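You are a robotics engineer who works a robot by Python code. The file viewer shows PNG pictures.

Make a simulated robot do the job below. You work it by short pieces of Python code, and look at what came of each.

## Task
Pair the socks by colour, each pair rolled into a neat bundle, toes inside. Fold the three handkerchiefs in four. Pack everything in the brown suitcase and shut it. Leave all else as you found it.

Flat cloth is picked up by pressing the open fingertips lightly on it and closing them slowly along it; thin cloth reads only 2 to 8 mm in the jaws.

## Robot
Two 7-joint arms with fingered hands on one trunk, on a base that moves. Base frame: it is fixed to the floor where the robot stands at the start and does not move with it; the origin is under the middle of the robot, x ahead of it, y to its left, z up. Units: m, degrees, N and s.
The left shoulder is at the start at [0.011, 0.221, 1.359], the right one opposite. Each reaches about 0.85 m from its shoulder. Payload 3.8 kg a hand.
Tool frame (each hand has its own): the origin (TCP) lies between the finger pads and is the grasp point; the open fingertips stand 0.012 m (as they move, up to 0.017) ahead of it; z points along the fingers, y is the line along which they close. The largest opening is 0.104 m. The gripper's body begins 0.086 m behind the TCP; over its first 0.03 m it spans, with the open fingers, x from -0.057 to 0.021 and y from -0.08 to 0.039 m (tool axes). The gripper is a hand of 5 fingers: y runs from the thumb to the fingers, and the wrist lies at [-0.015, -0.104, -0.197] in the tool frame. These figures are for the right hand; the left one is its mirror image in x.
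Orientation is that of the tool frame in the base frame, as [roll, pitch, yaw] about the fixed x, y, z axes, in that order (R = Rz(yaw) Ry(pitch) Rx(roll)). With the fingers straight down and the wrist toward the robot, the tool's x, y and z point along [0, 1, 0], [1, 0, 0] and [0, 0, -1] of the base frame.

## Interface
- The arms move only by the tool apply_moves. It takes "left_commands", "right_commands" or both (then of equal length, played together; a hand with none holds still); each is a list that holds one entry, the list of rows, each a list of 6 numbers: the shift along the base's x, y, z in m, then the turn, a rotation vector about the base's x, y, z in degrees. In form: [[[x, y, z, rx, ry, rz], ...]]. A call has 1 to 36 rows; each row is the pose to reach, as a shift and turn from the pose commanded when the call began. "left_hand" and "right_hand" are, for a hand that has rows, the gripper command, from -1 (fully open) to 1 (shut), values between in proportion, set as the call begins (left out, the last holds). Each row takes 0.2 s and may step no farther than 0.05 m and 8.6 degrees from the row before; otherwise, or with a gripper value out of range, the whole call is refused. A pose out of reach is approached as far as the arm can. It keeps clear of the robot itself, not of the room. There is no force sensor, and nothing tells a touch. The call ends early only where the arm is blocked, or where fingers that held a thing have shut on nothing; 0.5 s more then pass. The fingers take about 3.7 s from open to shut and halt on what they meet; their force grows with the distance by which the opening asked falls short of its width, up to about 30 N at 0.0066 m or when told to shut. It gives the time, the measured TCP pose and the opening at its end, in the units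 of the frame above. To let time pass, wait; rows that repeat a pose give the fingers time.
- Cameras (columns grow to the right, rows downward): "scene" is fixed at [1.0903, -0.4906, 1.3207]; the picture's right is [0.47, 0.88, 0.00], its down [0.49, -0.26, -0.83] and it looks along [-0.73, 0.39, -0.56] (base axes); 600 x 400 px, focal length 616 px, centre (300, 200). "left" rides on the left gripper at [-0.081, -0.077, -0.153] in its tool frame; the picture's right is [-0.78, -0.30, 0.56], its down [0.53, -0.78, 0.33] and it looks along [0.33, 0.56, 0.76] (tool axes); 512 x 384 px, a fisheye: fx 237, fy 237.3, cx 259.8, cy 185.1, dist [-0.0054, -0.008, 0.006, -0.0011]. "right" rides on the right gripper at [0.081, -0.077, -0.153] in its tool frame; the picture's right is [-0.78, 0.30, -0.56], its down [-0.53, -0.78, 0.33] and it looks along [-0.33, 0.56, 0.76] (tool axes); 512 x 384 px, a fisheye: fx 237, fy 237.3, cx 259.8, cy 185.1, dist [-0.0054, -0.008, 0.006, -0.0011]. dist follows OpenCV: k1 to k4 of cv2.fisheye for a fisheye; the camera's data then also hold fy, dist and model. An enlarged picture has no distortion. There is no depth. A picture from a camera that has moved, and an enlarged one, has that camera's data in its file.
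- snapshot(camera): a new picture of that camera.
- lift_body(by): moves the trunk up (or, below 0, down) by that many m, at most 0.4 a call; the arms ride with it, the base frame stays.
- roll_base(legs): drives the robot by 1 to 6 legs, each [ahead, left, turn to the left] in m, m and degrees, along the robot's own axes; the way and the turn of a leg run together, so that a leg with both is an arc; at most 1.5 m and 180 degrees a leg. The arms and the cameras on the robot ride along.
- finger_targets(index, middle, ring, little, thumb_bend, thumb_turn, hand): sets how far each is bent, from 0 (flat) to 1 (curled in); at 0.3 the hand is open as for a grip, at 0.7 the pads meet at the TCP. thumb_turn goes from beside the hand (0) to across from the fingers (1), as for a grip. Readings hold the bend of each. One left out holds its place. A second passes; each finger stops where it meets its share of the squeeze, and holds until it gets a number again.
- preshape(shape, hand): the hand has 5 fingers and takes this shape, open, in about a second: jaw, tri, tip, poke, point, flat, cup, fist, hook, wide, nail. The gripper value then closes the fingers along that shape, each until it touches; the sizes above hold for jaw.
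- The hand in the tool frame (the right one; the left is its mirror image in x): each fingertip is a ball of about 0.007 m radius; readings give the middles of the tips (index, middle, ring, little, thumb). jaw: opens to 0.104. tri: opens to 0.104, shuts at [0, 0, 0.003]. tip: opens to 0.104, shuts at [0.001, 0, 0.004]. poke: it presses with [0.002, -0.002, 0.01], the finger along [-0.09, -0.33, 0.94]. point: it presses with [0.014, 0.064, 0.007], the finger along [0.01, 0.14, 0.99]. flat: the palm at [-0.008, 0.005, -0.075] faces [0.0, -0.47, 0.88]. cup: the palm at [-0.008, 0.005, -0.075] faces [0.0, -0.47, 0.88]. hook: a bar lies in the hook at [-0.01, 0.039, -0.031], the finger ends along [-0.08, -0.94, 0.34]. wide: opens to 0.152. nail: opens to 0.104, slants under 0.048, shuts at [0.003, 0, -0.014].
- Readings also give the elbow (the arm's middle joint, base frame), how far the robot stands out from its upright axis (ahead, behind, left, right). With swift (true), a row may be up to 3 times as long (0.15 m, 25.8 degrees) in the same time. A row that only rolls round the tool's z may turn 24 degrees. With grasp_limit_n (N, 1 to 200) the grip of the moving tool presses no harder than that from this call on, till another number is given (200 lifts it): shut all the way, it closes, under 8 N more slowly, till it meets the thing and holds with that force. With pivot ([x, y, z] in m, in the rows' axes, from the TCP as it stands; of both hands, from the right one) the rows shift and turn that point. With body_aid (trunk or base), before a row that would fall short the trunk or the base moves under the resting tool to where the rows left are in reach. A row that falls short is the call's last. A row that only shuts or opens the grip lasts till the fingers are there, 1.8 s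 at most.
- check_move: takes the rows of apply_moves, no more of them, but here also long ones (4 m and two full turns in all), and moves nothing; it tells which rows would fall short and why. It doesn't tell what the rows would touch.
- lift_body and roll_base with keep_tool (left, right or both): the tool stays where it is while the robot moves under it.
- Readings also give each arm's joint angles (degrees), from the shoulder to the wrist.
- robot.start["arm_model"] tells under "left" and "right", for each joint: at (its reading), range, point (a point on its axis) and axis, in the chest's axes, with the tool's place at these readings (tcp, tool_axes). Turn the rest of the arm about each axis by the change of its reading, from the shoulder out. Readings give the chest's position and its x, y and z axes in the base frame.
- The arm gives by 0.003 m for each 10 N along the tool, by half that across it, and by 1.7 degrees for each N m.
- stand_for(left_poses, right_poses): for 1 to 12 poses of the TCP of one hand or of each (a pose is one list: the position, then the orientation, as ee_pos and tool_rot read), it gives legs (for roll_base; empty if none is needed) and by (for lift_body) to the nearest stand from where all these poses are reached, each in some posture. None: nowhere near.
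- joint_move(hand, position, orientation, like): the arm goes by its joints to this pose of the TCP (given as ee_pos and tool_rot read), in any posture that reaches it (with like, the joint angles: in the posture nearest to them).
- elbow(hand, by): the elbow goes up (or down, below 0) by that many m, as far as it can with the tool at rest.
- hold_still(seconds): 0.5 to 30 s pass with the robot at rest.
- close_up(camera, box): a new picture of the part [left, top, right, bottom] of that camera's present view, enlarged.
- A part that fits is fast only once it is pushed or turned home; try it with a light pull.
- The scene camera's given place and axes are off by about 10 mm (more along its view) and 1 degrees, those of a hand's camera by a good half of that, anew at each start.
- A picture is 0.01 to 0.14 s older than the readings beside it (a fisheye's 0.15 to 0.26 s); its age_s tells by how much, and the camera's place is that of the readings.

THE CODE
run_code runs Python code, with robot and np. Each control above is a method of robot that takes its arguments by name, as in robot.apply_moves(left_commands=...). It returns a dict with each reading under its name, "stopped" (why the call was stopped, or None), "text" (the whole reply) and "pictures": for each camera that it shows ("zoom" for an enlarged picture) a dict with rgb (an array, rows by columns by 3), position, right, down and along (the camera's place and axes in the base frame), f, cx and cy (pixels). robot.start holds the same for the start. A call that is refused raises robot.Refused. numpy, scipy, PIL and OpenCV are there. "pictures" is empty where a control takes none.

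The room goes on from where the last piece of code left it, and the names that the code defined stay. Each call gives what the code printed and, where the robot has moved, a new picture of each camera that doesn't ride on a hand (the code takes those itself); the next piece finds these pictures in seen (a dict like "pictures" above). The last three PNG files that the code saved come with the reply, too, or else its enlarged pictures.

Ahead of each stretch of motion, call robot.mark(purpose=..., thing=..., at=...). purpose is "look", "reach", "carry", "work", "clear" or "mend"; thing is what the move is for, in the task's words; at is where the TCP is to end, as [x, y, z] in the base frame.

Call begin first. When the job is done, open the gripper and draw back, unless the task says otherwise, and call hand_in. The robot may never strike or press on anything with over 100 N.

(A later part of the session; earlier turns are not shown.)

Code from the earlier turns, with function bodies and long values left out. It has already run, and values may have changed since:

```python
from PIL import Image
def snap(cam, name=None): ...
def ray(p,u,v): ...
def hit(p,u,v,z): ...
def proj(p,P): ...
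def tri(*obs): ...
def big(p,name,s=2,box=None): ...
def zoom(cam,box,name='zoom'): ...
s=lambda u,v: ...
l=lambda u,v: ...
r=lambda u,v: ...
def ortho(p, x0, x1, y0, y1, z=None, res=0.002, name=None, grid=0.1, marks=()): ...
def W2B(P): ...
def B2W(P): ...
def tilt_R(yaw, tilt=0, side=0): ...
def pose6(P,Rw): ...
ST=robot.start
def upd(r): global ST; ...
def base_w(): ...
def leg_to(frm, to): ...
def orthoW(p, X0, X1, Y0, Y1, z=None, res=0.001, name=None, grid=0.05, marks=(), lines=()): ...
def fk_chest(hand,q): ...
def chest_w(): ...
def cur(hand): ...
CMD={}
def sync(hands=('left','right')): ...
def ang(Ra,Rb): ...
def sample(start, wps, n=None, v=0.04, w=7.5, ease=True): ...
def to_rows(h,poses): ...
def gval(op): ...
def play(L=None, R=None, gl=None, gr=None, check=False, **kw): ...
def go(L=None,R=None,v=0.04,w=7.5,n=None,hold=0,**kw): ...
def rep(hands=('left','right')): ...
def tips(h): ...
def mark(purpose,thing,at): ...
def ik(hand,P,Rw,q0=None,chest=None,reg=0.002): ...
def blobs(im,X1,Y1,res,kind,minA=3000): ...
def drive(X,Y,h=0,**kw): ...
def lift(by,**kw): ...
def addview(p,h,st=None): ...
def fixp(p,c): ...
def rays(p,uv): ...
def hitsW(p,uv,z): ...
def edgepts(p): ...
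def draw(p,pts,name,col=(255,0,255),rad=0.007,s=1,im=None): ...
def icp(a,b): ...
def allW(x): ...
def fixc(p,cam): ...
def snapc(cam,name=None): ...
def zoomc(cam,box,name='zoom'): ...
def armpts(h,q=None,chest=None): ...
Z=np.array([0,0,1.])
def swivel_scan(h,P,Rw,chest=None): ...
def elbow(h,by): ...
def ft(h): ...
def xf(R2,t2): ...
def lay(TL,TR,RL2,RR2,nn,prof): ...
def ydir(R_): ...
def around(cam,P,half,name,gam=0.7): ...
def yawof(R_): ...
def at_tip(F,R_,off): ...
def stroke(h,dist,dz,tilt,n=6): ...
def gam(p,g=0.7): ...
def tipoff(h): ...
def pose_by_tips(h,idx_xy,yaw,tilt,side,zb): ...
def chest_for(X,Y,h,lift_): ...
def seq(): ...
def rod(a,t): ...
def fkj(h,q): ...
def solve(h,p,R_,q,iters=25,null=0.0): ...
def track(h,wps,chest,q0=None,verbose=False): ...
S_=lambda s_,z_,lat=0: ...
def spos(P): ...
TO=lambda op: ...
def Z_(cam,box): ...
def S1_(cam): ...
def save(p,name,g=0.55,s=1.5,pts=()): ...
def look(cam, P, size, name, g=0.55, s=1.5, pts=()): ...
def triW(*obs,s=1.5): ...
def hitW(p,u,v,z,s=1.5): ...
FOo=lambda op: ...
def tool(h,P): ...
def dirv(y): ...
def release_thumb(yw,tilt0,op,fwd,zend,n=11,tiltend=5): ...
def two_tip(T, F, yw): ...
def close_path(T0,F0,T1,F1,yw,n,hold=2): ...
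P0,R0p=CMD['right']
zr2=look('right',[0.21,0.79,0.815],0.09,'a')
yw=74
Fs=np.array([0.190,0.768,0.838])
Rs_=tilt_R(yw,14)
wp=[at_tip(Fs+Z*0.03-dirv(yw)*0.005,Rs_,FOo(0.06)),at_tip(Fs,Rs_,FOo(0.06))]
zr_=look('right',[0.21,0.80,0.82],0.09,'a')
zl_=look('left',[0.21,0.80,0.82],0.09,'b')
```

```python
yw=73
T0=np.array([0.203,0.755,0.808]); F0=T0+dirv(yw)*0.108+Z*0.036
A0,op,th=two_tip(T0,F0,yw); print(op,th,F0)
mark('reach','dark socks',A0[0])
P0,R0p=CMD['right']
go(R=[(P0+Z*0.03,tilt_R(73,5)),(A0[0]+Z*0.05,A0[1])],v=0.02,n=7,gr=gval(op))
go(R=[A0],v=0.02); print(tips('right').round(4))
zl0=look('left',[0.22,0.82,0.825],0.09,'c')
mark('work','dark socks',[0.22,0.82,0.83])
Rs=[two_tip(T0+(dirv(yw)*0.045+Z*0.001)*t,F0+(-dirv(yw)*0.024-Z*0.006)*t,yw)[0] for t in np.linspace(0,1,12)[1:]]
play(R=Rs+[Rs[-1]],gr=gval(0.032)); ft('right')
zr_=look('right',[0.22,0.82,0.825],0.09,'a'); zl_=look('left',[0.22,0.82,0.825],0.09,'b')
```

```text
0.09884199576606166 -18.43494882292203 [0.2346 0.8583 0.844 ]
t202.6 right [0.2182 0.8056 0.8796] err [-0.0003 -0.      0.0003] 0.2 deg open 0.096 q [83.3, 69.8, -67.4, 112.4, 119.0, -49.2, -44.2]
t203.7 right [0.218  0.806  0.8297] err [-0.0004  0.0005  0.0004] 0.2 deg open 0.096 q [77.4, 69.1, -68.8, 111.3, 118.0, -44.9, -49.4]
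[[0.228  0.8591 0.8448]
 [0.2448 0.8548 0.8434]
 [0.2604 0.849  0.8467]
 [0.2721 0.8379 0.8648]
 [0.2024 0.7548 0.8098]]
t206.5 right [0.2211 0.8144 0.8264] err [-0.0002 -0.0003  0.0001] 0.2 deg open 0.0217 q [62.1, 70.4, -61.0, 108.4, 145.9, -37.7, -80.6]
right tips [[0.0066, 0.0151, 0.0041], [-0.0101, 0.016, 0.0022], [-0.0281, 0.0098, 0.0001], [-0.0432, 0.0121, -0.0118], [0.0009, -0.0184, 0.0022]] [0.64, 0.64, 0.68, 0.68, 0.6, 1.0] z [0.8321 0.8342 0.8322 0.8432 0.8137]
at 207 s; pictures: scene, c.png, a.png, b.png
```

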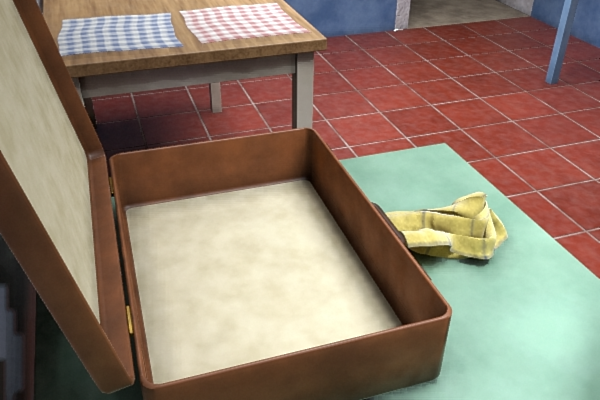

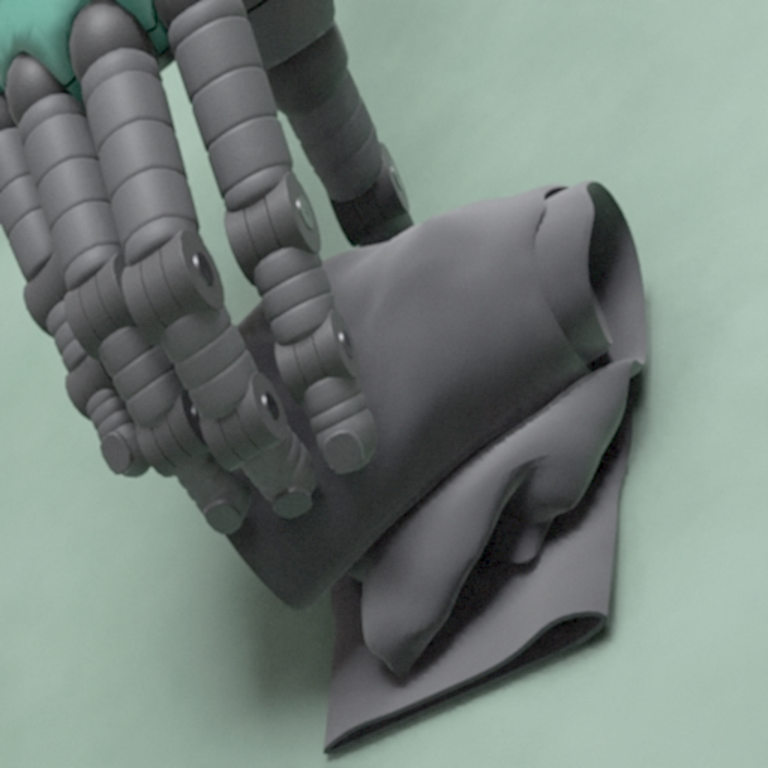

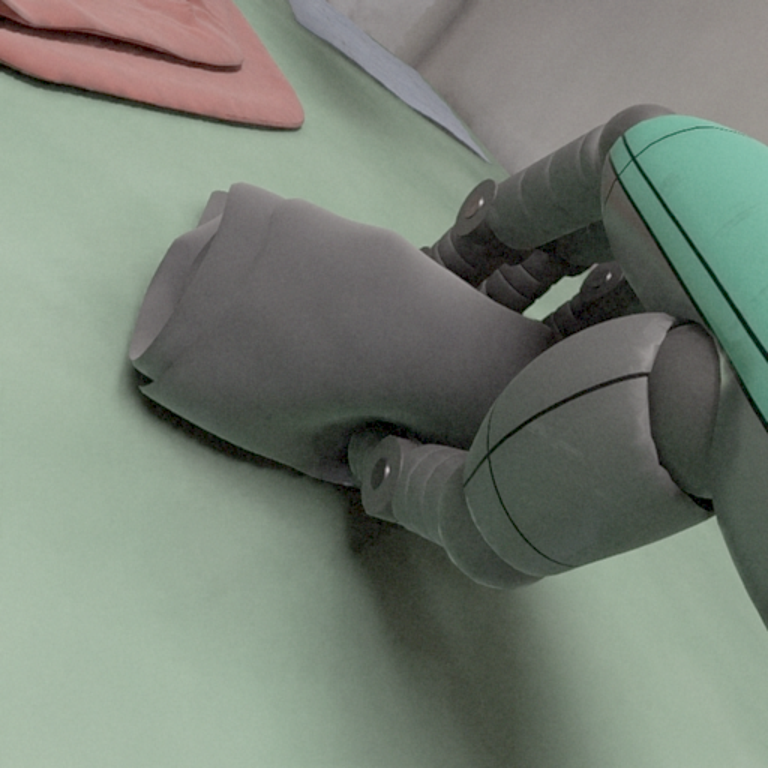

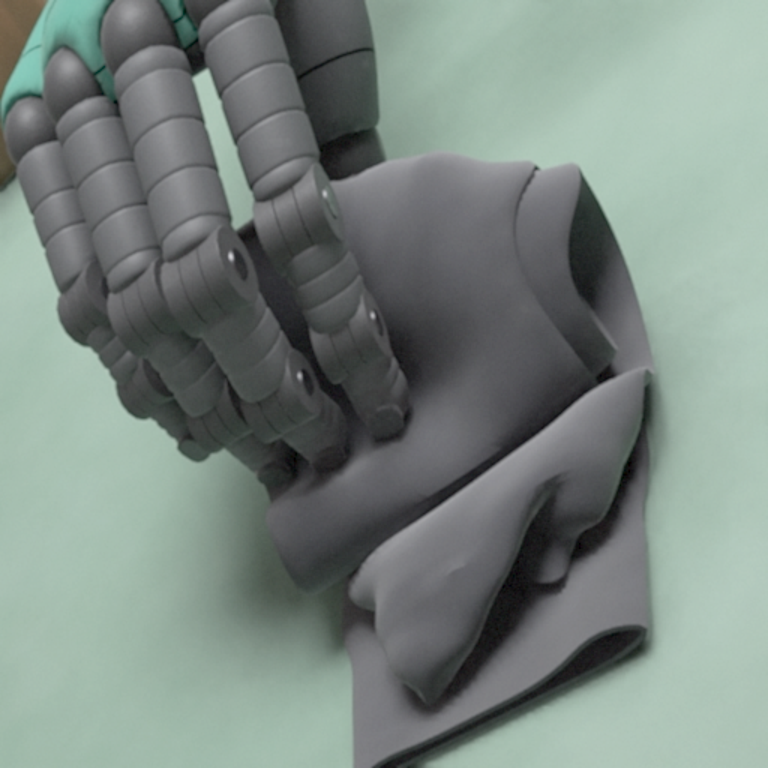

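```python
PO2=np.array([0,-0.002,0.003]); Pm,Rm=cur('right'); C=Pm+Rm@PO2; print(C); d_=dirv(70)
wp=[at_tip(C+d_*a_+Z*b_,tilt_R(72,t),PO2) for a_,b_,t in ((0.008,0.012,-10),(0.026,0.022,22),(0.05,0.022,57),(0.066,0.017,60))]
r_=go(R=wp,v=0.015,check=True)
if 'fall short' not in r_['text']:
    go(R=wp,v=0.015)
    zr_=look('right',[0.23,0.86,0.83],0.09,'a'); zl_=look('left',[0.23,0.86,0.83],0.10,'b'); print(tips('right').round(4))
```

```text
[0.2211 0.8146 0.8228]
every row is in reach
right fingertips at the last pose, as now bent (base frame): [[1.181, -0.171, 0.825], [1.174, -0.186, 0.825], [1.167, -0.202, 0.831], [1.17, -0.22, 0.836], [1.164, -0.169, 0.855]]
t210.7 right [0.244  0.8805 0.8398] err [-0.0008  0.0004  0.0002] 0.5 deg open 0.0151 q [107.6, 3.1, -97.4, 59.6, 89.7, -106.9, -16.1]
[[0.2391 0.8848 0.8266]
 [0.2552 0.8794 0.8269]
 [0.2713 0.8738 0.8335]
 [0.2899 0.8814 0.8376]
 [0.24   0.8693 0.8537]]
at 211 s; pictures: scene, a.png, b.png
```

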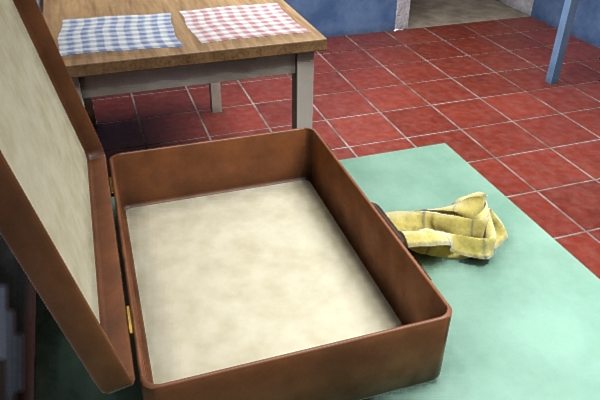

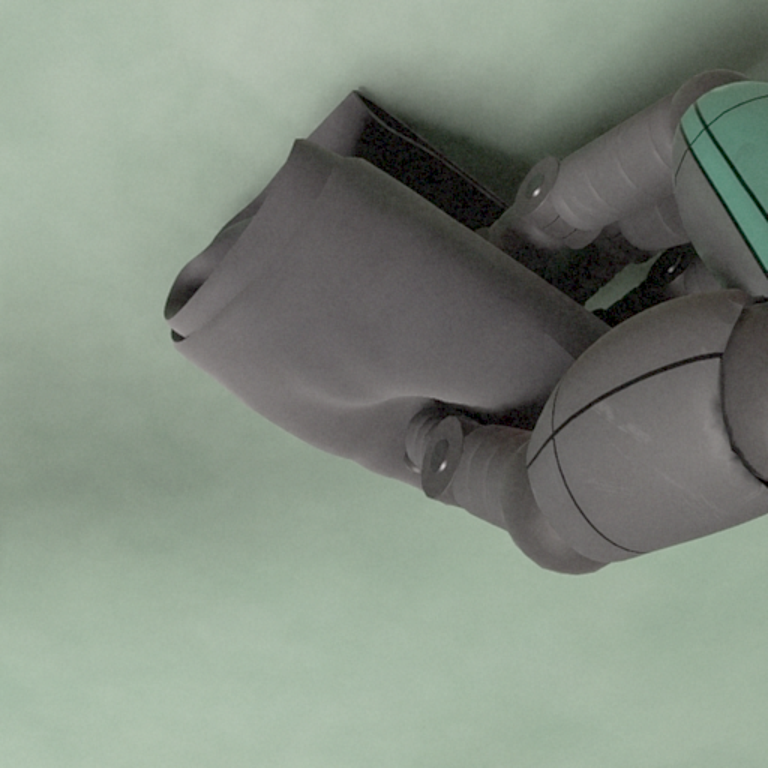

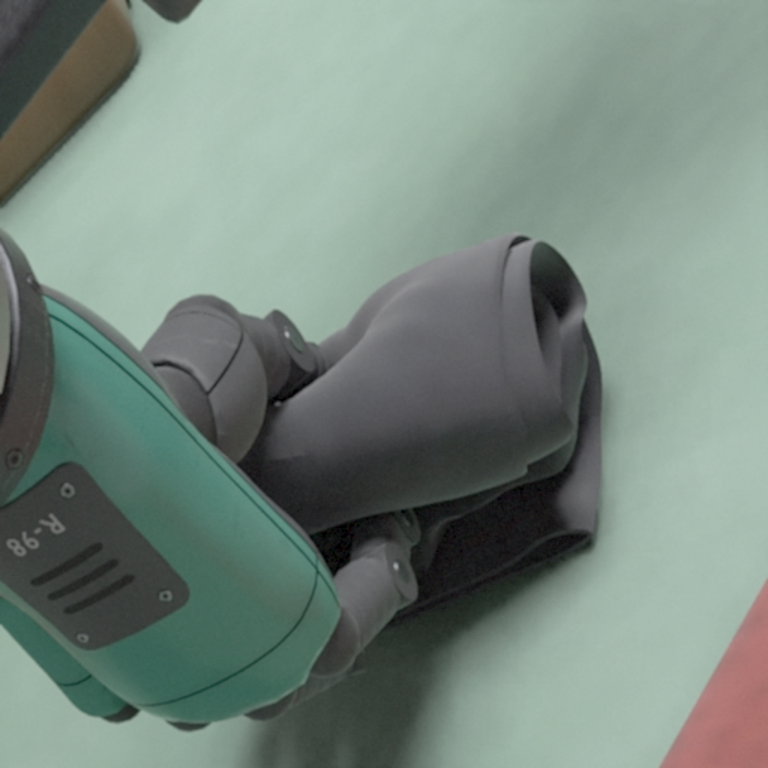

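```python
mark('clear','dark socks',[0.24,0.90,0.92])
Rs=release_thumb(72,60,0.075,0.012,0.858,n=11)
Rs+=sample(Rs[-1],[(Rs[-1][0]+Z*0.05-dirv(72)*0.015,tilt_R(65,0))],3,ease=False)
play(R=Rs,gr=gval(0.075))
zr_=look('right',[0.23,0.87,0.825],0.09,'a'); zl_=look('left',[0.23,0.87,0.825],0.09,'b')
orthoW(gam(zr_,0.5),0.12,0.34,0.76,0.98,z=0.825,name='c',res=0.0004);
```

```text
t214.0 right [0.2529 0.9098 0.9072] err [-0.0002 -0.      0.0002] 0.3 deg open 0.0763 q [100.5, 41.4, -75.1, 101.4, 92.6, -65.4, -6.0]
at 214 s; pictures: scene, a.png, b.png, c.png
```

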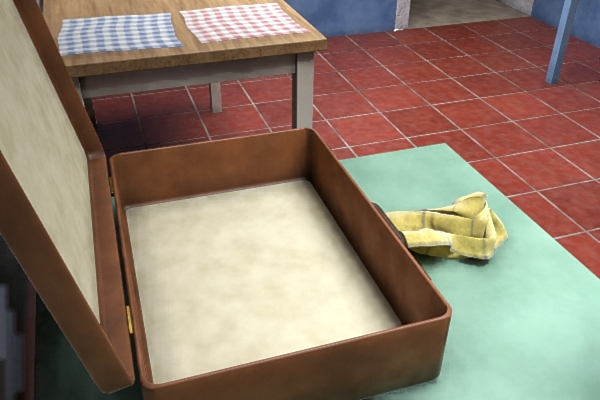

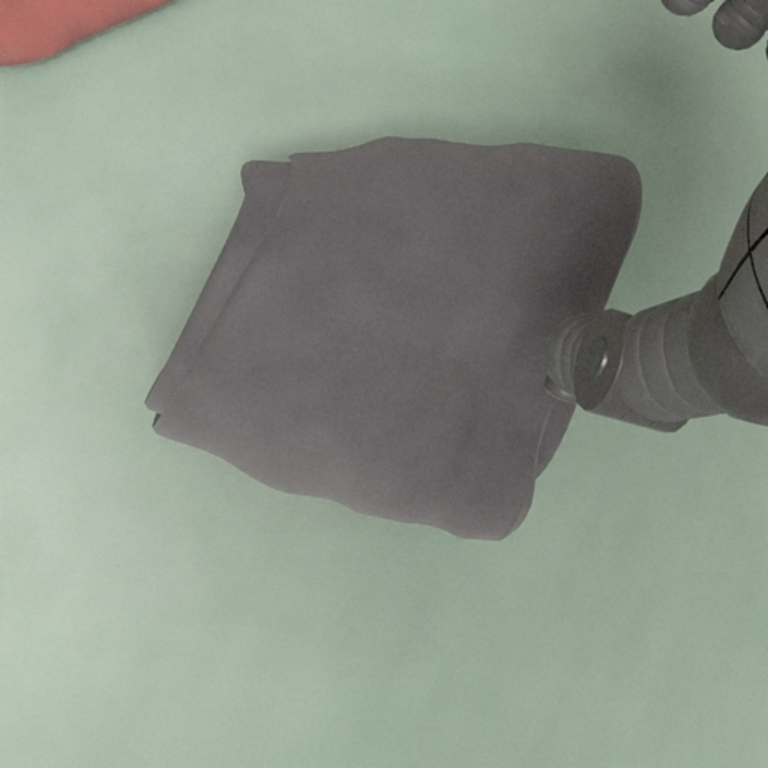

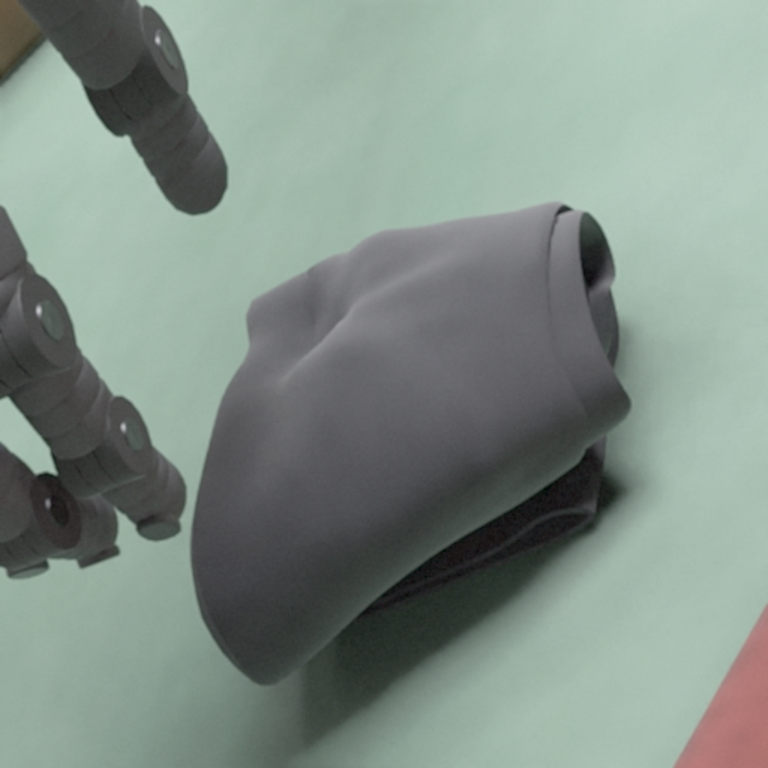

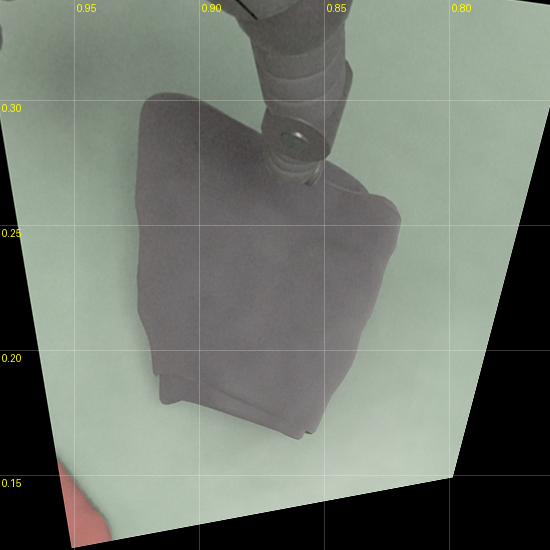

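```python
zw=Z_('right',[0,0,512,384]); save(zw,'a',0.7,1.5)
zw2=Z_('right',[60,0,330,110]); save(zw2,'b',0.7,1.5)
orthoW(gam(zw2,0.7),-0.1,0.8,0.85,2.0,z=0.798,name='c',res=0.0012,grid=0.1);
print(B2W(ST['left_elbow']))
```

```text
[-0.0117  1.3736  0.9941]
at 214 s; pictures: a.png, b.png, c.png
```

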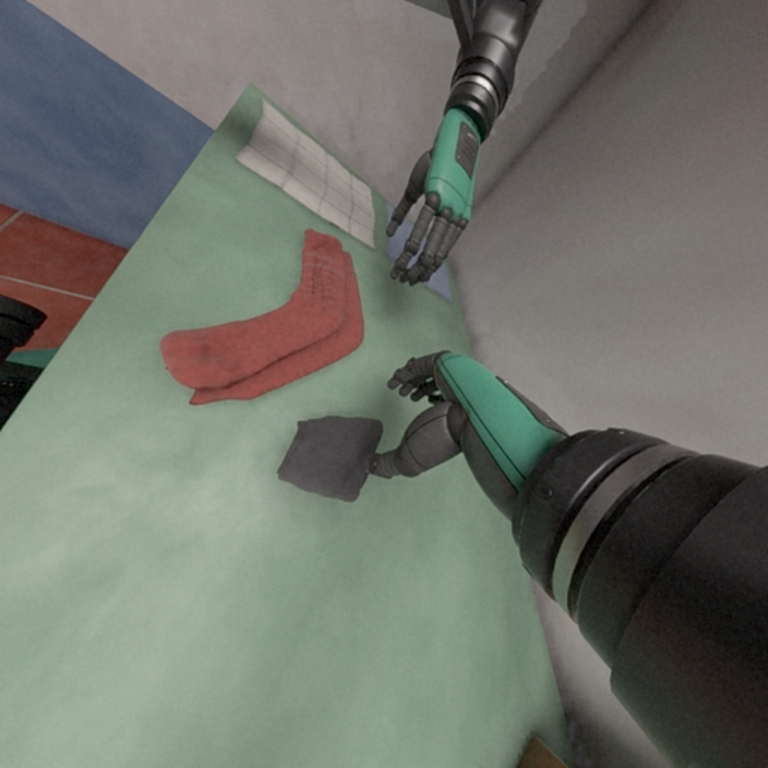

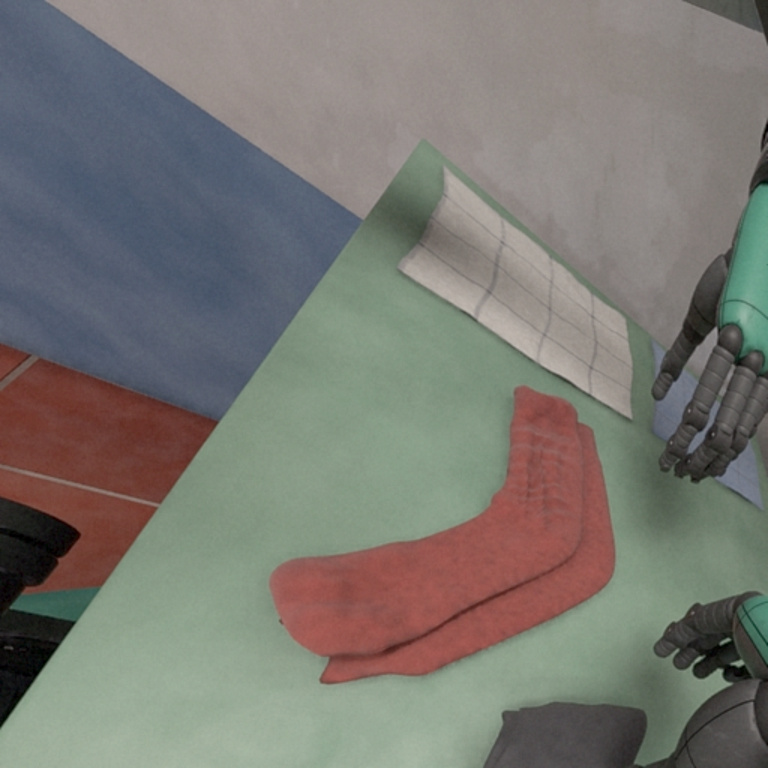

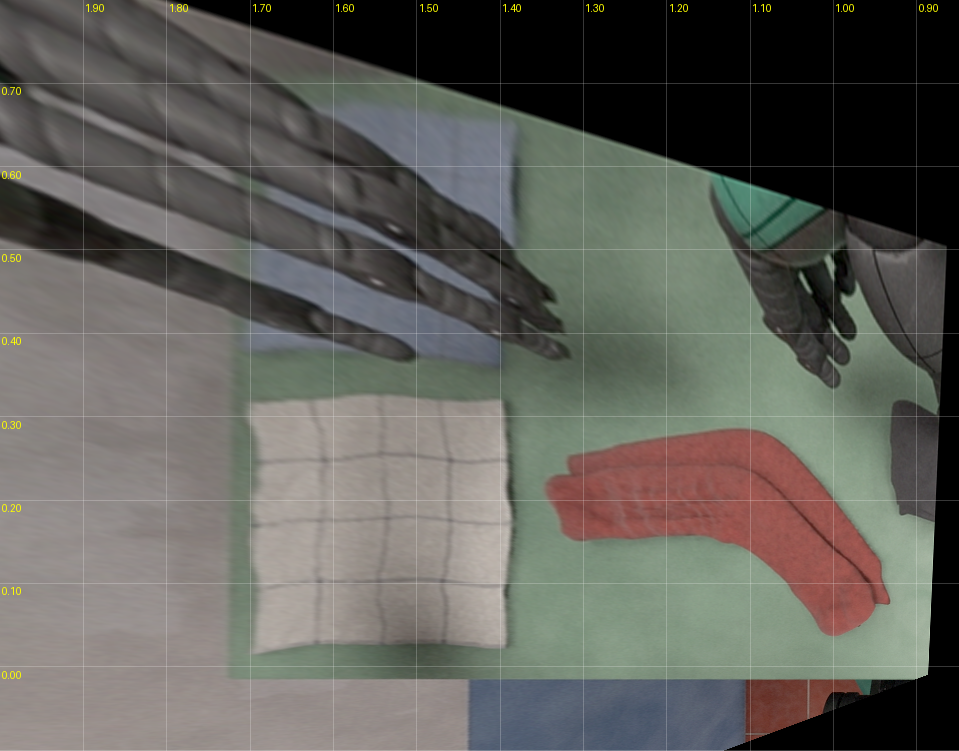

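```python
print('wall',hitW(zw2,5,343,0.0),hitW(zw2,215,420,0.0),'table corner',hitW(zw2,423,140,0.798))
toeR=np.array([0.065,0.962,0]); dR=dirv(46)
def seqR():
    ps=[(toeR+dR*0.04+Z*0.81,tilt_R(46,-8))]
    ps+=[(toeR+dR*(0.06+0.001*t)+Z*0.84,tilt_R(46,t)) for t in (20,40,58)]
    ps+=[(toeR+dR*0.12+Z*0.84,tilt_R(46,t)) for t in (10,-35)]
    ps+=[(np.array([0.20,1.08,0.84]),tilt_R(y,t)) for y,t in ((50,0),(70,35),(85,58),(88,10),(88,-35))]
    ps+=[(np.array([0.21,1.15+0.0012*(t+30),0.84]),tilt_R(92,t)) for t in (-30,0,35,58)]
    return ps
for X,Y,hd in ((-0.29,1.32,0),(-0.29,1.25,0),(-0.27,1.2,0),(-0.27,1.2,-10),(-0.25,1.25,0),(-0.27,1.25,10)):
    print(X,Y,hd,track('right',seqR(),chest_for(X,Y,hd,-0.29)))
```

```text
wall [-0.7884  1.8124  0.    ] [-0.4972  1.8051  0.    ] table corner [-0.0131  1.7198  0.798 ]
-0.29 1.32 0 (np.float64(0.0), np.float64(8.5), np.float64(0.96))
-0.29 1.25 0 (np.float64(0.0), np.float64(4.7), np.float64(0.94))
-0.27 1.2 0 (np.float64(0.0444), np.float64(0.0), np.float64(0.94))
-0.27 1.2 -10 (np.float64(0.0818), np.float64(0.0), np.float64(0.91))
-0.25 1.25 0 (np.float64(0.0221), np.float64(0.0), np.float64(0.96))
-0.27 1.25 10 (np.float64(0.0311), np.float64(0.0), np.float64(1.01))
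at 214 s; pictures: none, as the robot has not moved
```

```python
mark('mend','red socks',[0.207,1.087,0.81])
upd(robot.preshape(shape='wide',hand='left')); ft('left')
ywL=-18
go(L=[(np.array([0.207,1.087,0.86]),tilt_R(ywL))],v=0.03,gl=1-2*0.134/0.152); ft('left')
a=look('left',[0.19,1.10,0.805],0.2,'a'); b=look('right',[0.19,1.10,0.805],0.2,'b')
orthoW(gam(a),0.0,0.35,0.88,1.36,z=0.805,name='a',res=0.0006,marks=tips('left'));
orthoW(gam(b),0.0,0.35,0.88,1.36,z=0.805,name='b',res=0.0006,marks=tips('left'));
```

```text
left tips [[-0.0059, 0.0817, -0.014], [0.0102, 0.0806, -0.0112], [0.0276, 0.0802, -0.0139], [0.0448, 0.0741, -0.0342], [0.0012, -0.0822, -0.0135]] [0.14, 0.18, 0.16, 0.04, 0.0, 1.0] z [0.9348 0.932  0.9347 0.955  0.9349]
t217.4 left [0.2067 1.0866 0.8601] err [-0.0003 -0.0004  0.0001] 0.2 deg open 0.1334 q [74.2, 60.7, -54.7, 129.9, 57.1, -78.7, 44.8]
left tips [[-0.0059, 0.0727, -0.0074], [0.0107, 0.0746, -0.0061], [0.0277, 0.0757, -0.0093], [0.044, 0.0716, -0.0295], [0.0001, -0.0726, -0.0075]] [0.22, 0.22, 0.2, 0.11, 0.0, 1.0] z [0.8674 0.8661 0.8693 0.8896 0.8677]
at 217 s; pictures: scene, a.png, b.png
```

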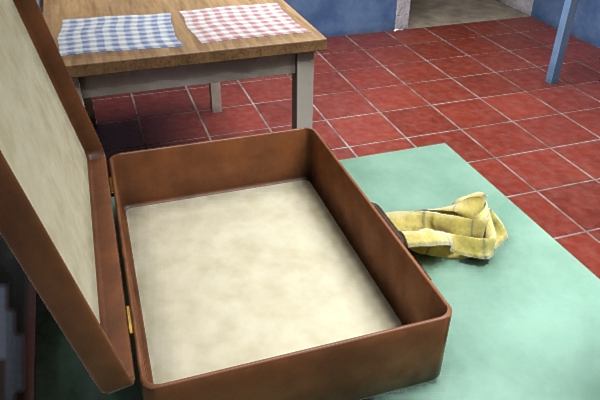

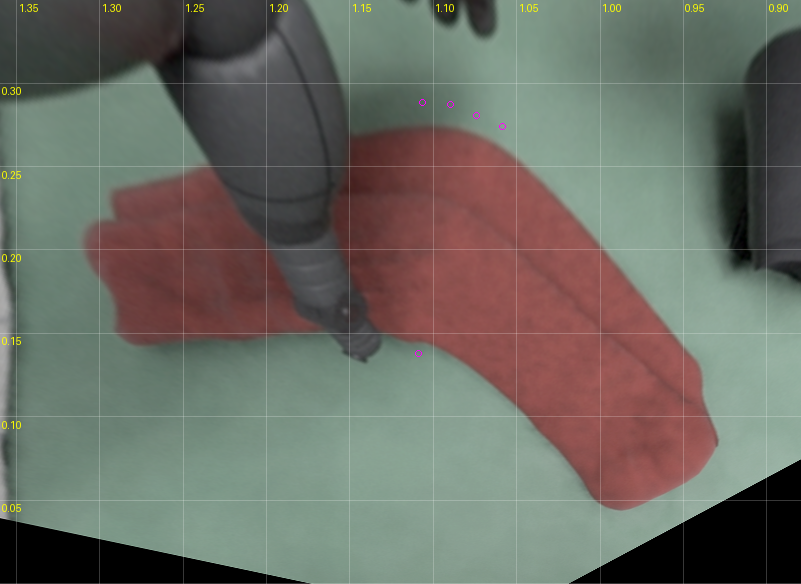

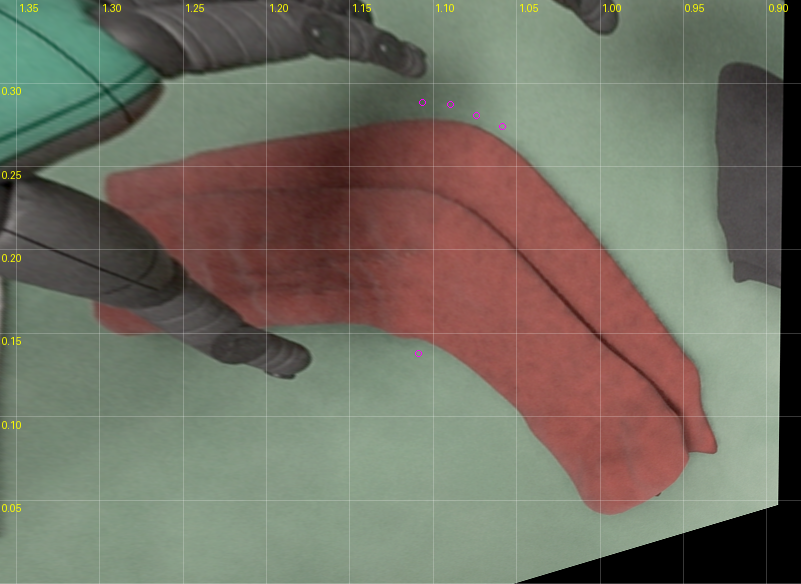

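```python
RLq=tilt_R(ywL,-0.5); P0=np.array([0.2045,1.086,0.8028])
go(L=[(P0+Z*0.015,RLq),(P0,RLq)],v=0.02,hold=1); print(tips('left').round(4))
n=6; Ls=[(P0+dirv(ywL)*0.019*min(1,(i+1)/5.5)+Z*0.0105*min(1,(i+1)/5),RLq) for i in range(n)]
play(L=Ls+[Ls[-1]],gl=1-2*0.096/0.152); ft('left'); print(tips('left').round(4))
a=look('left',[0.19,1.10,0.805],0.2,'c'); b=look('right',[0.19,1.10,0.805],0.2,'c')
orthoW(gam(a),0.0,0.35,0.88,1.36,z=0.805,name='a',res=0.0006);
orthoW(gam(b),0.0,0.35,0.88,1.36,z=0.805,name='b',res=0.0006);
```

```text
t218.7 left [0.2037 1.0857 0.8024] err [-0.0008 -0.0003 -0.0004] 0.3 deg open 0.1334 q [66.9, 61.8, -58.4, 130.1, 48.2, -71.8, 46.5]
[[0.271  1.0578 0.8103]
 [0.2779 1.0731 0.8091]
 [0.2842 1.0889 0.8123]
 [0.2851 1.1057 0.8326]
 [0.1345 1.108  0.8094]]
t220.4 left [0.2216 1.0799 0.8134] err [-0.001  -0.0002  0.0001] 0.3 deg open 0.0963 q [69.2, 58.3, -57.9, 126.4, 49.6, -73.6, 44.7]
left tips [[-0.0064, 0.054, 0.0041], [0.0108, 0.0555, 0.0043], [0.0266, 0.0553, 0.0001], [0.0415, 0.051, -0.0153], [-0.0004, -0.056, 0.0036]] [0.33, 0.33, 0.33, 0.36, 0.33, 0.98] z [0.8096 0.8094 0.8137 0.8291 0.8095]
[[0.271  1.0572 0.8096]
 [0.2778 1.0731 0.8094]
 [0.2824 1.0882 0.8137]
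 [0.2828 1.1037 0.8291]
 [0.1682 1.0967 0.8095]]
at 221 s; pictures: scene, c.png, a.png, b.png
```

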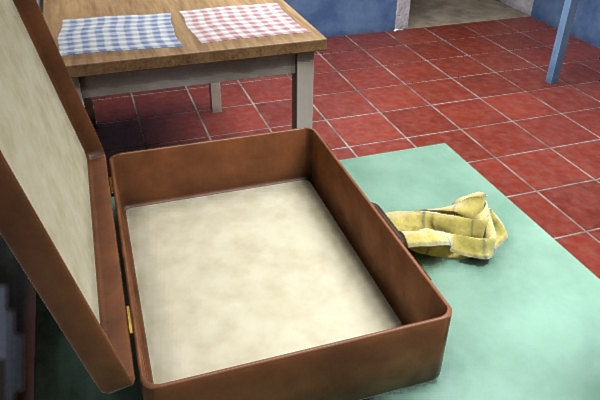

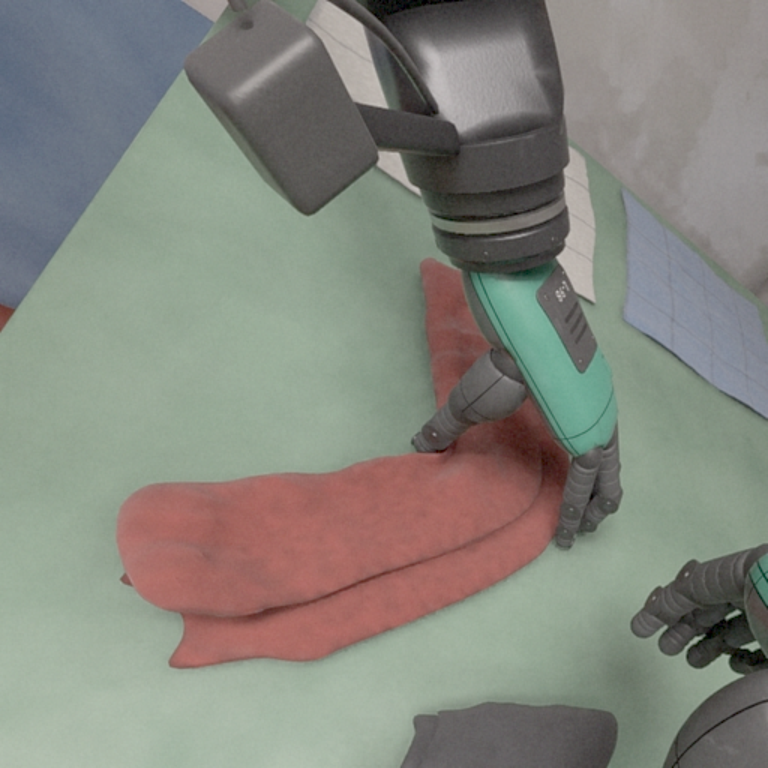

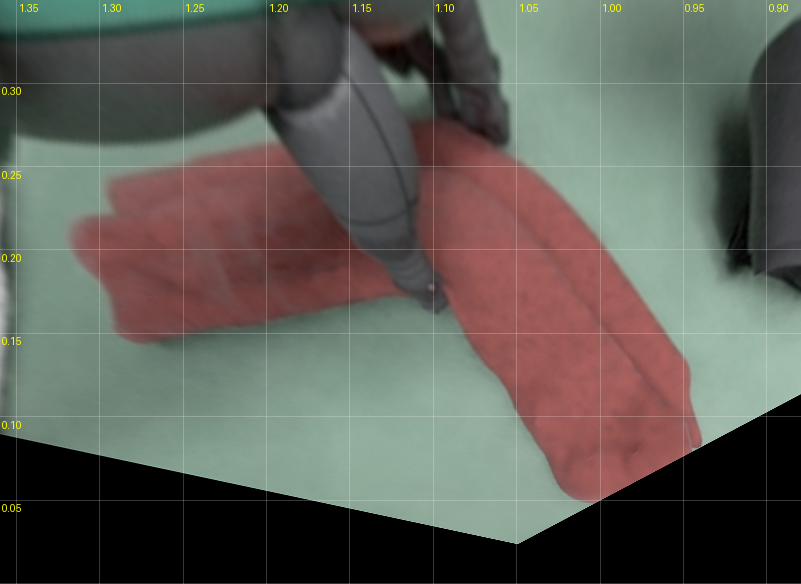

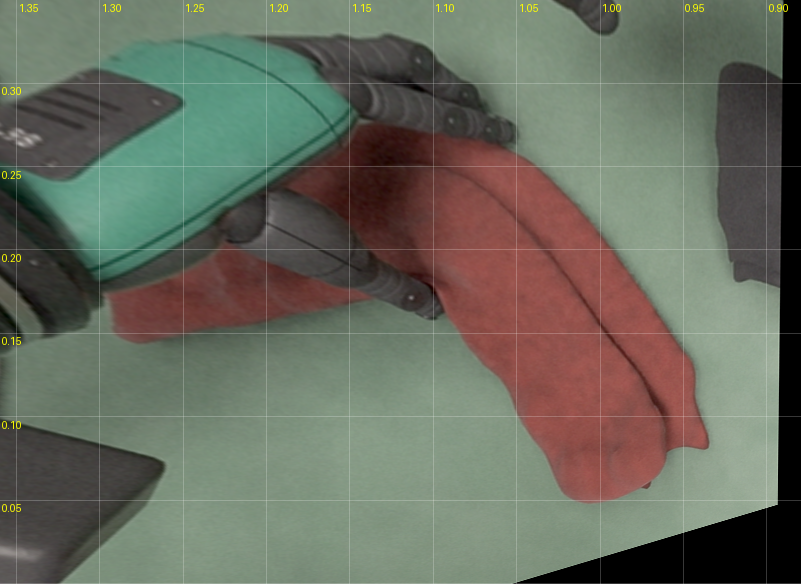

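```python
P0,R0p=CMD['left']
mark('mend','red sock',[0.19,1.265,0.87])
HL=(np.array([0.187,1.272,0.875]),tilt_R(-78)); HR=(np.array([0.095,1.0,0.875]),tilt_R(42))
Lw=[(P0-dirv(ywL)*0.004+Z*0.012,R0p),(P0+Z*0.05,R0p),HL]; Rw_=[(np.array([0.17,0.96,0.91]),tilt_R(52)),HR]
r_=go(L=Lw,R=Rw_,v=0.03,check=True)
print(track('left',[HL],chest_for(-0.30,1.26,0,-0.29),verbose=True))
if 'fall short' not in r_['text']:
    go(L=Lw,R=Rw_,v=0.03,gr=gval(0.055))
    upd(robot.preshape(shape='jaw',hand='left'))
    drive(-0.30,1.26,0,keep_tool='both'); print(B2W(ST['left_elbow']),B2W(ST['right_elbow']),ST['stands out'])
    a=look('left',[0.19,1.27,0.81],0.07,'a'); b=look('right',[0.085,0.995,0.81],0.07,'b')
```

```text
every row is in reach
left fingertips at the last pose, as now bent (base frame): [[1.516, -0.175, 0.872], [1.516, -0.192, 0.872], [1.516, -0.208, 0.876], [1.522, -0.222, 0.892], [1.627, -0.175, 0.873]]
right fingertips at the last pose, as now bent (base frame): [[1.346, -0.079, 0.872], [1.332, -0.089, 0.872], [1.319, -0.097, 0.876], [1.306, -0.107, 0.89], [1.292, -0.007, 0.873]]
[0.187 1.272 0.875] [ 87.  41. -68. 108.  90. -68. -15.] 0.0 [0.01 1.65 1.  ]
(np.float64(0.0), np.float64(36.0), np.float64(1.0))
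t223.3 left [0.1857 1.2714 0.8759] err [-0.0013 -0.0006  0.0009] 0.4 deg open 0.0963 q [66.4, 80.9, -43.0, 101.1, 118.2, -80.5, -61.0]
t223.3 right [0.094  1.0007 0.8749] err [-0.001   0.0007 -0.0001] 0.2 deg open 0.0548 q [104.3, 31.1, -84.1, 132.2, 60.8, -75.9, 62.1]
base [-0.2949  1.0397  0.    ]
t226.7 left [0.1866 1.2732 0.8748] err [0. 0. 0.] 0.0 deg open 0.098 q [70.9, 71.5, -46.6, 109.8, 109.4, -76.3, -44.9]
t226.7 right [0.0945 1.0022 0.8749] err [0. 0. 0.] 0.0 deg open 0.0548 q [102.1, 55.2, -81.5, 142.5, 66.5, -69.3, 49.3]
[-0.1051  1.5302  1.0008] [-0.0174  0.5956  1.0419] [0.54, 0.39, 0.57, 0.5]
at 227 s; pictures: scene, a.png, b.png
```

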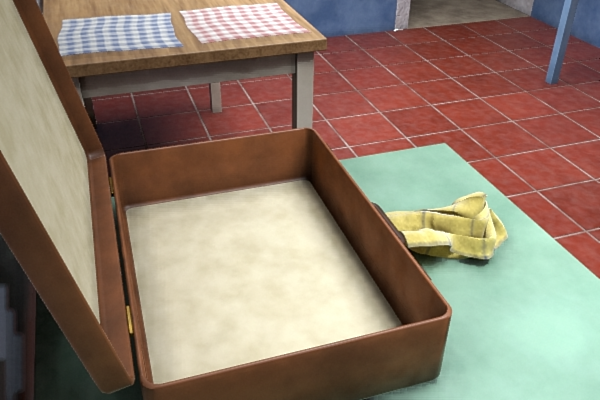

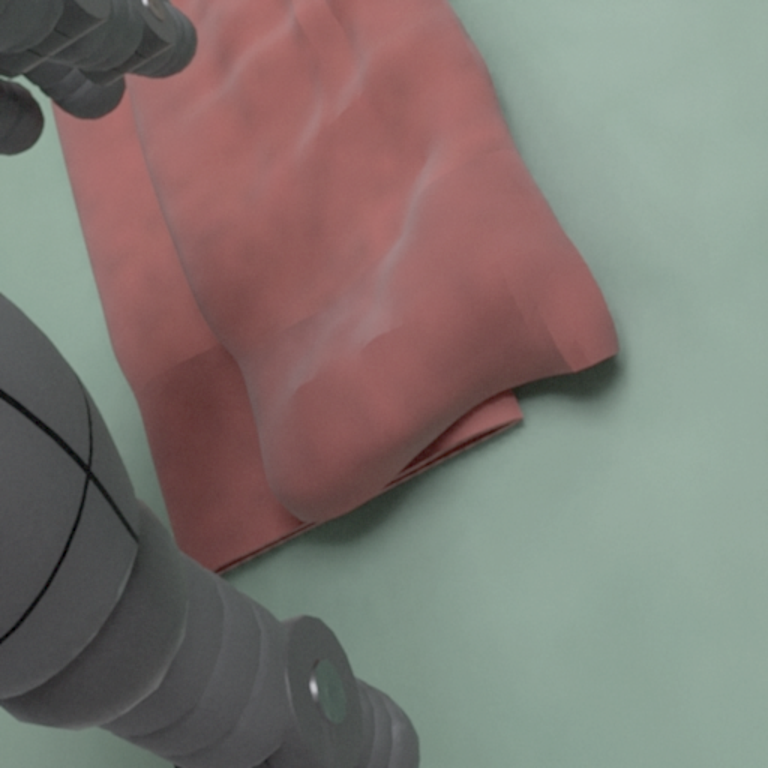

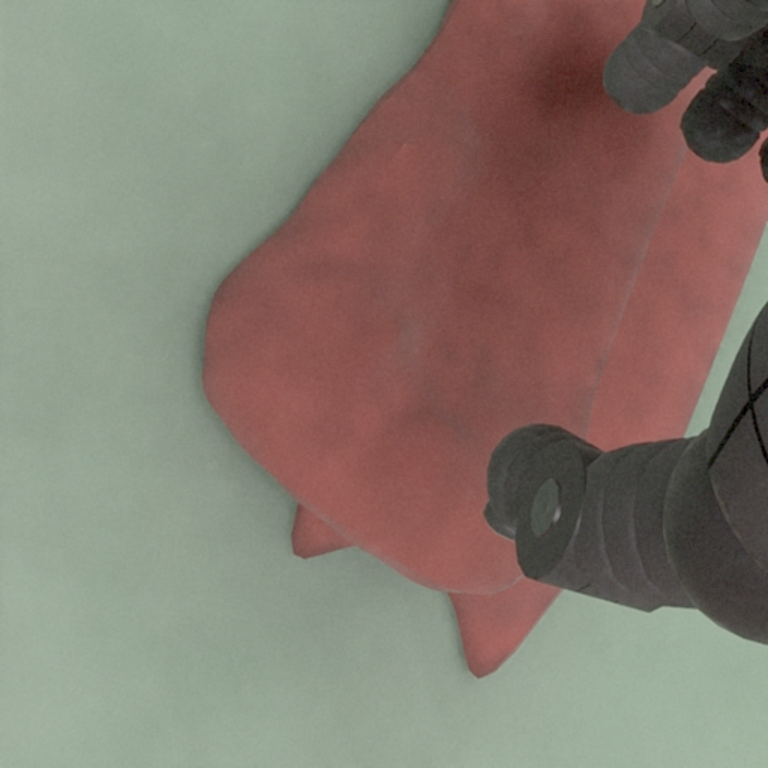

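```python
drive(-0.385,1.15,0,keep_tool='both')
a=look('left',[0.19,1.27,0.81],0.07,'a'); b=look('right',[0.085,0.995,0.81],0.07,'b')
a2=look('left',[0.085,0.995,0.81],0.07,'c'); b2=look('right',[0.19,1.27,0.81],0.07,'c')
Image.fromarray(np.hstack([gam(a2)['rgb'],gam(b2)['rgb']])).save('c.png')
```

```text
base [-0.3791  1.1511  0.2   ]
t232.4 left [0.1884 1.2711 0.8752] err [0. 0. 0.] 0.0 deg open 0.098 q [81.7, 43.0, -53.4, 90.6, 94.8, -79.9, -37.4]
t232.4 right [0.0961 1.0008 0.8749] err [0. 0. 0.] 0.0 deg open 0.0548 q [98.3, 70.8, -78.1, 128.0, 81.3, -59.8, 17.5]
at 233 s; pictures: scene, a.png, b.png, c.png
```

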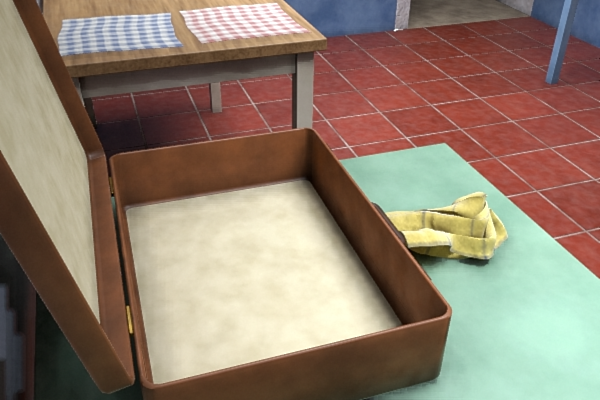

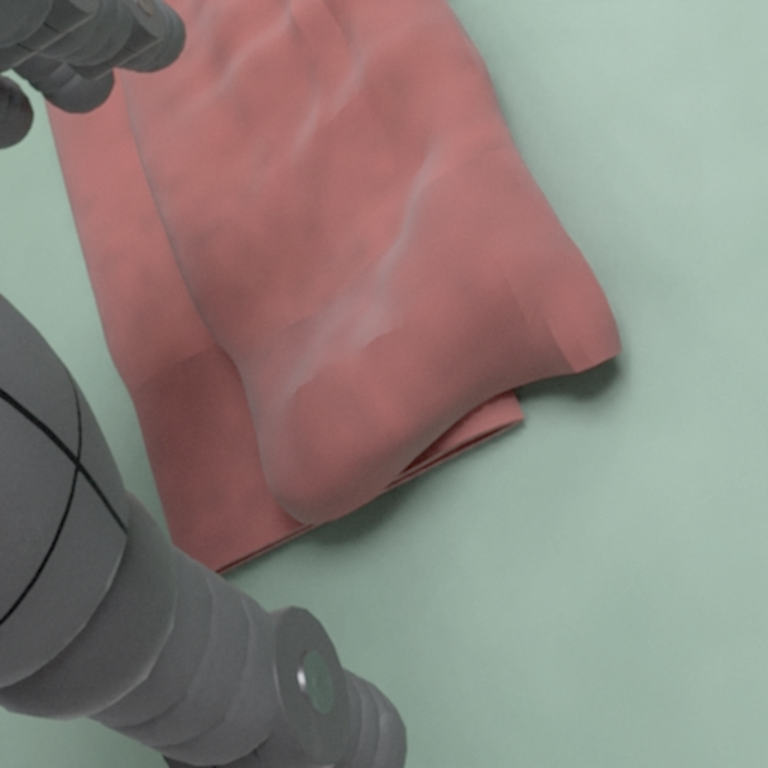

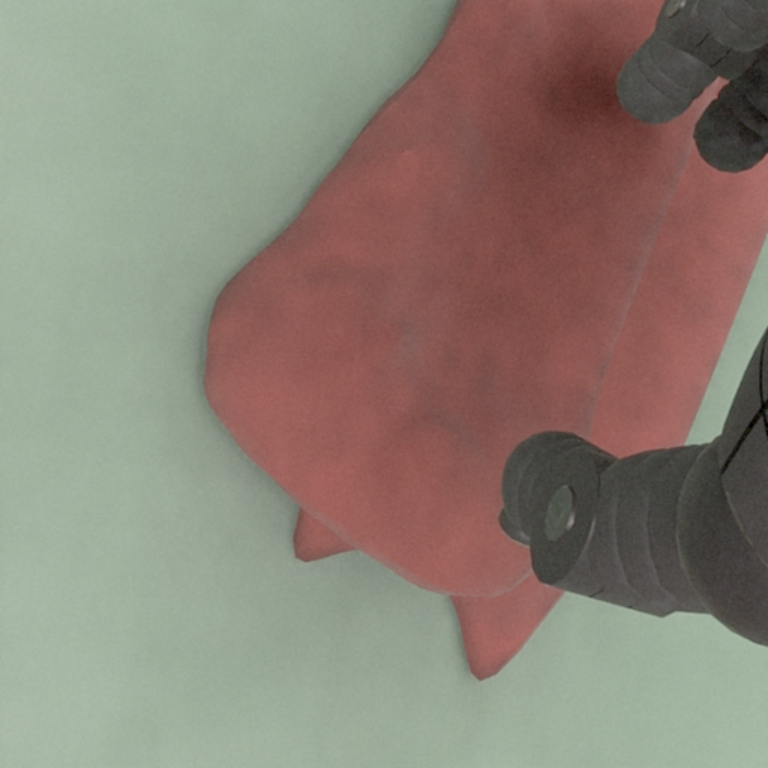

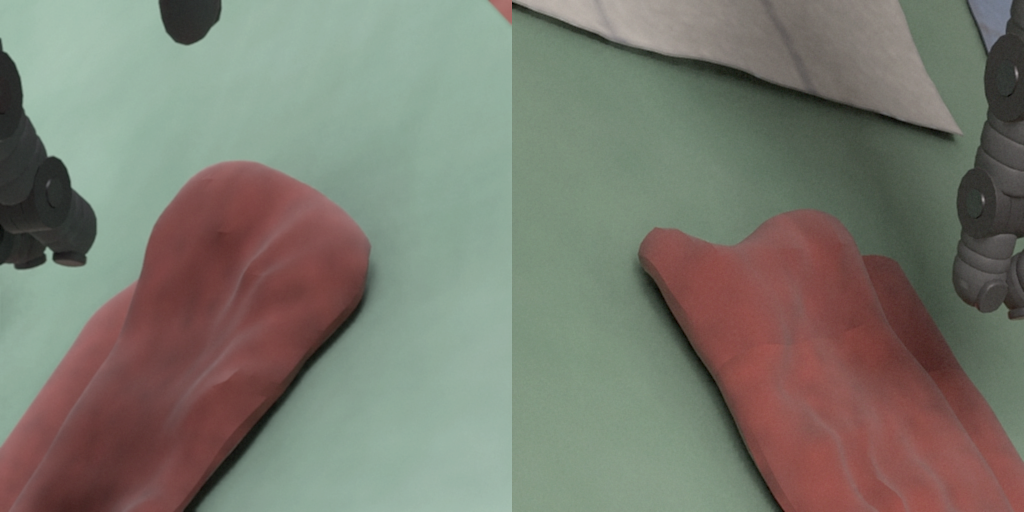

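```python
for nm,a_,b_ in [('toe inner',(b,207,370),(a2,370*1.5,258*1.5)),('toe outer',(b,470,590),(a2,235*1.5,162*1.5)),('cuff inner',(a,618,350),(b2,143*1.5,235*1.5)),('cuff outer',(a,315,500),(b2,298*1.5,212*1.5))]:
    print(nm,*triW(a_,b_))
print('lower toe tips',hitW(b,298,560,0.803),hitW(b,482,680,0.803),'lower cuff',hitW(a,522,420,0.803),hitW(a,200,578,0.803))
A=orthoW(gam(S1_('right'),0.8),0.0,0.35,0.88,1.36,z=0.804,name='a',res=0.0006); B=orthoW(gam(S1_('left'),0.8),0.0,0.35,0.88,1.36,z=0.804,name='b',res=0.0006)
```

```text
toe inner [0.0507 1.0096 0.8   ] [0.0008 0.0008]
toe outer [0.0735 0.9555 0.8203] [0.0025 0.0025]
cuff inner [0.1468 1.2774 0.8087] [0.0026 0.0026]
cuff outer [0.2039 1.2921 0.8158] [0.0008 0.0008]
lower toe tips [0.0546 0.9711 0.803 ] [0.0797 0.9345 0.803 ] lower cuff [0.1661 1.2847 0.803 ] [0.2412 1.299  0.803 ]
at 236 s; pictures: a.png, b.png
```

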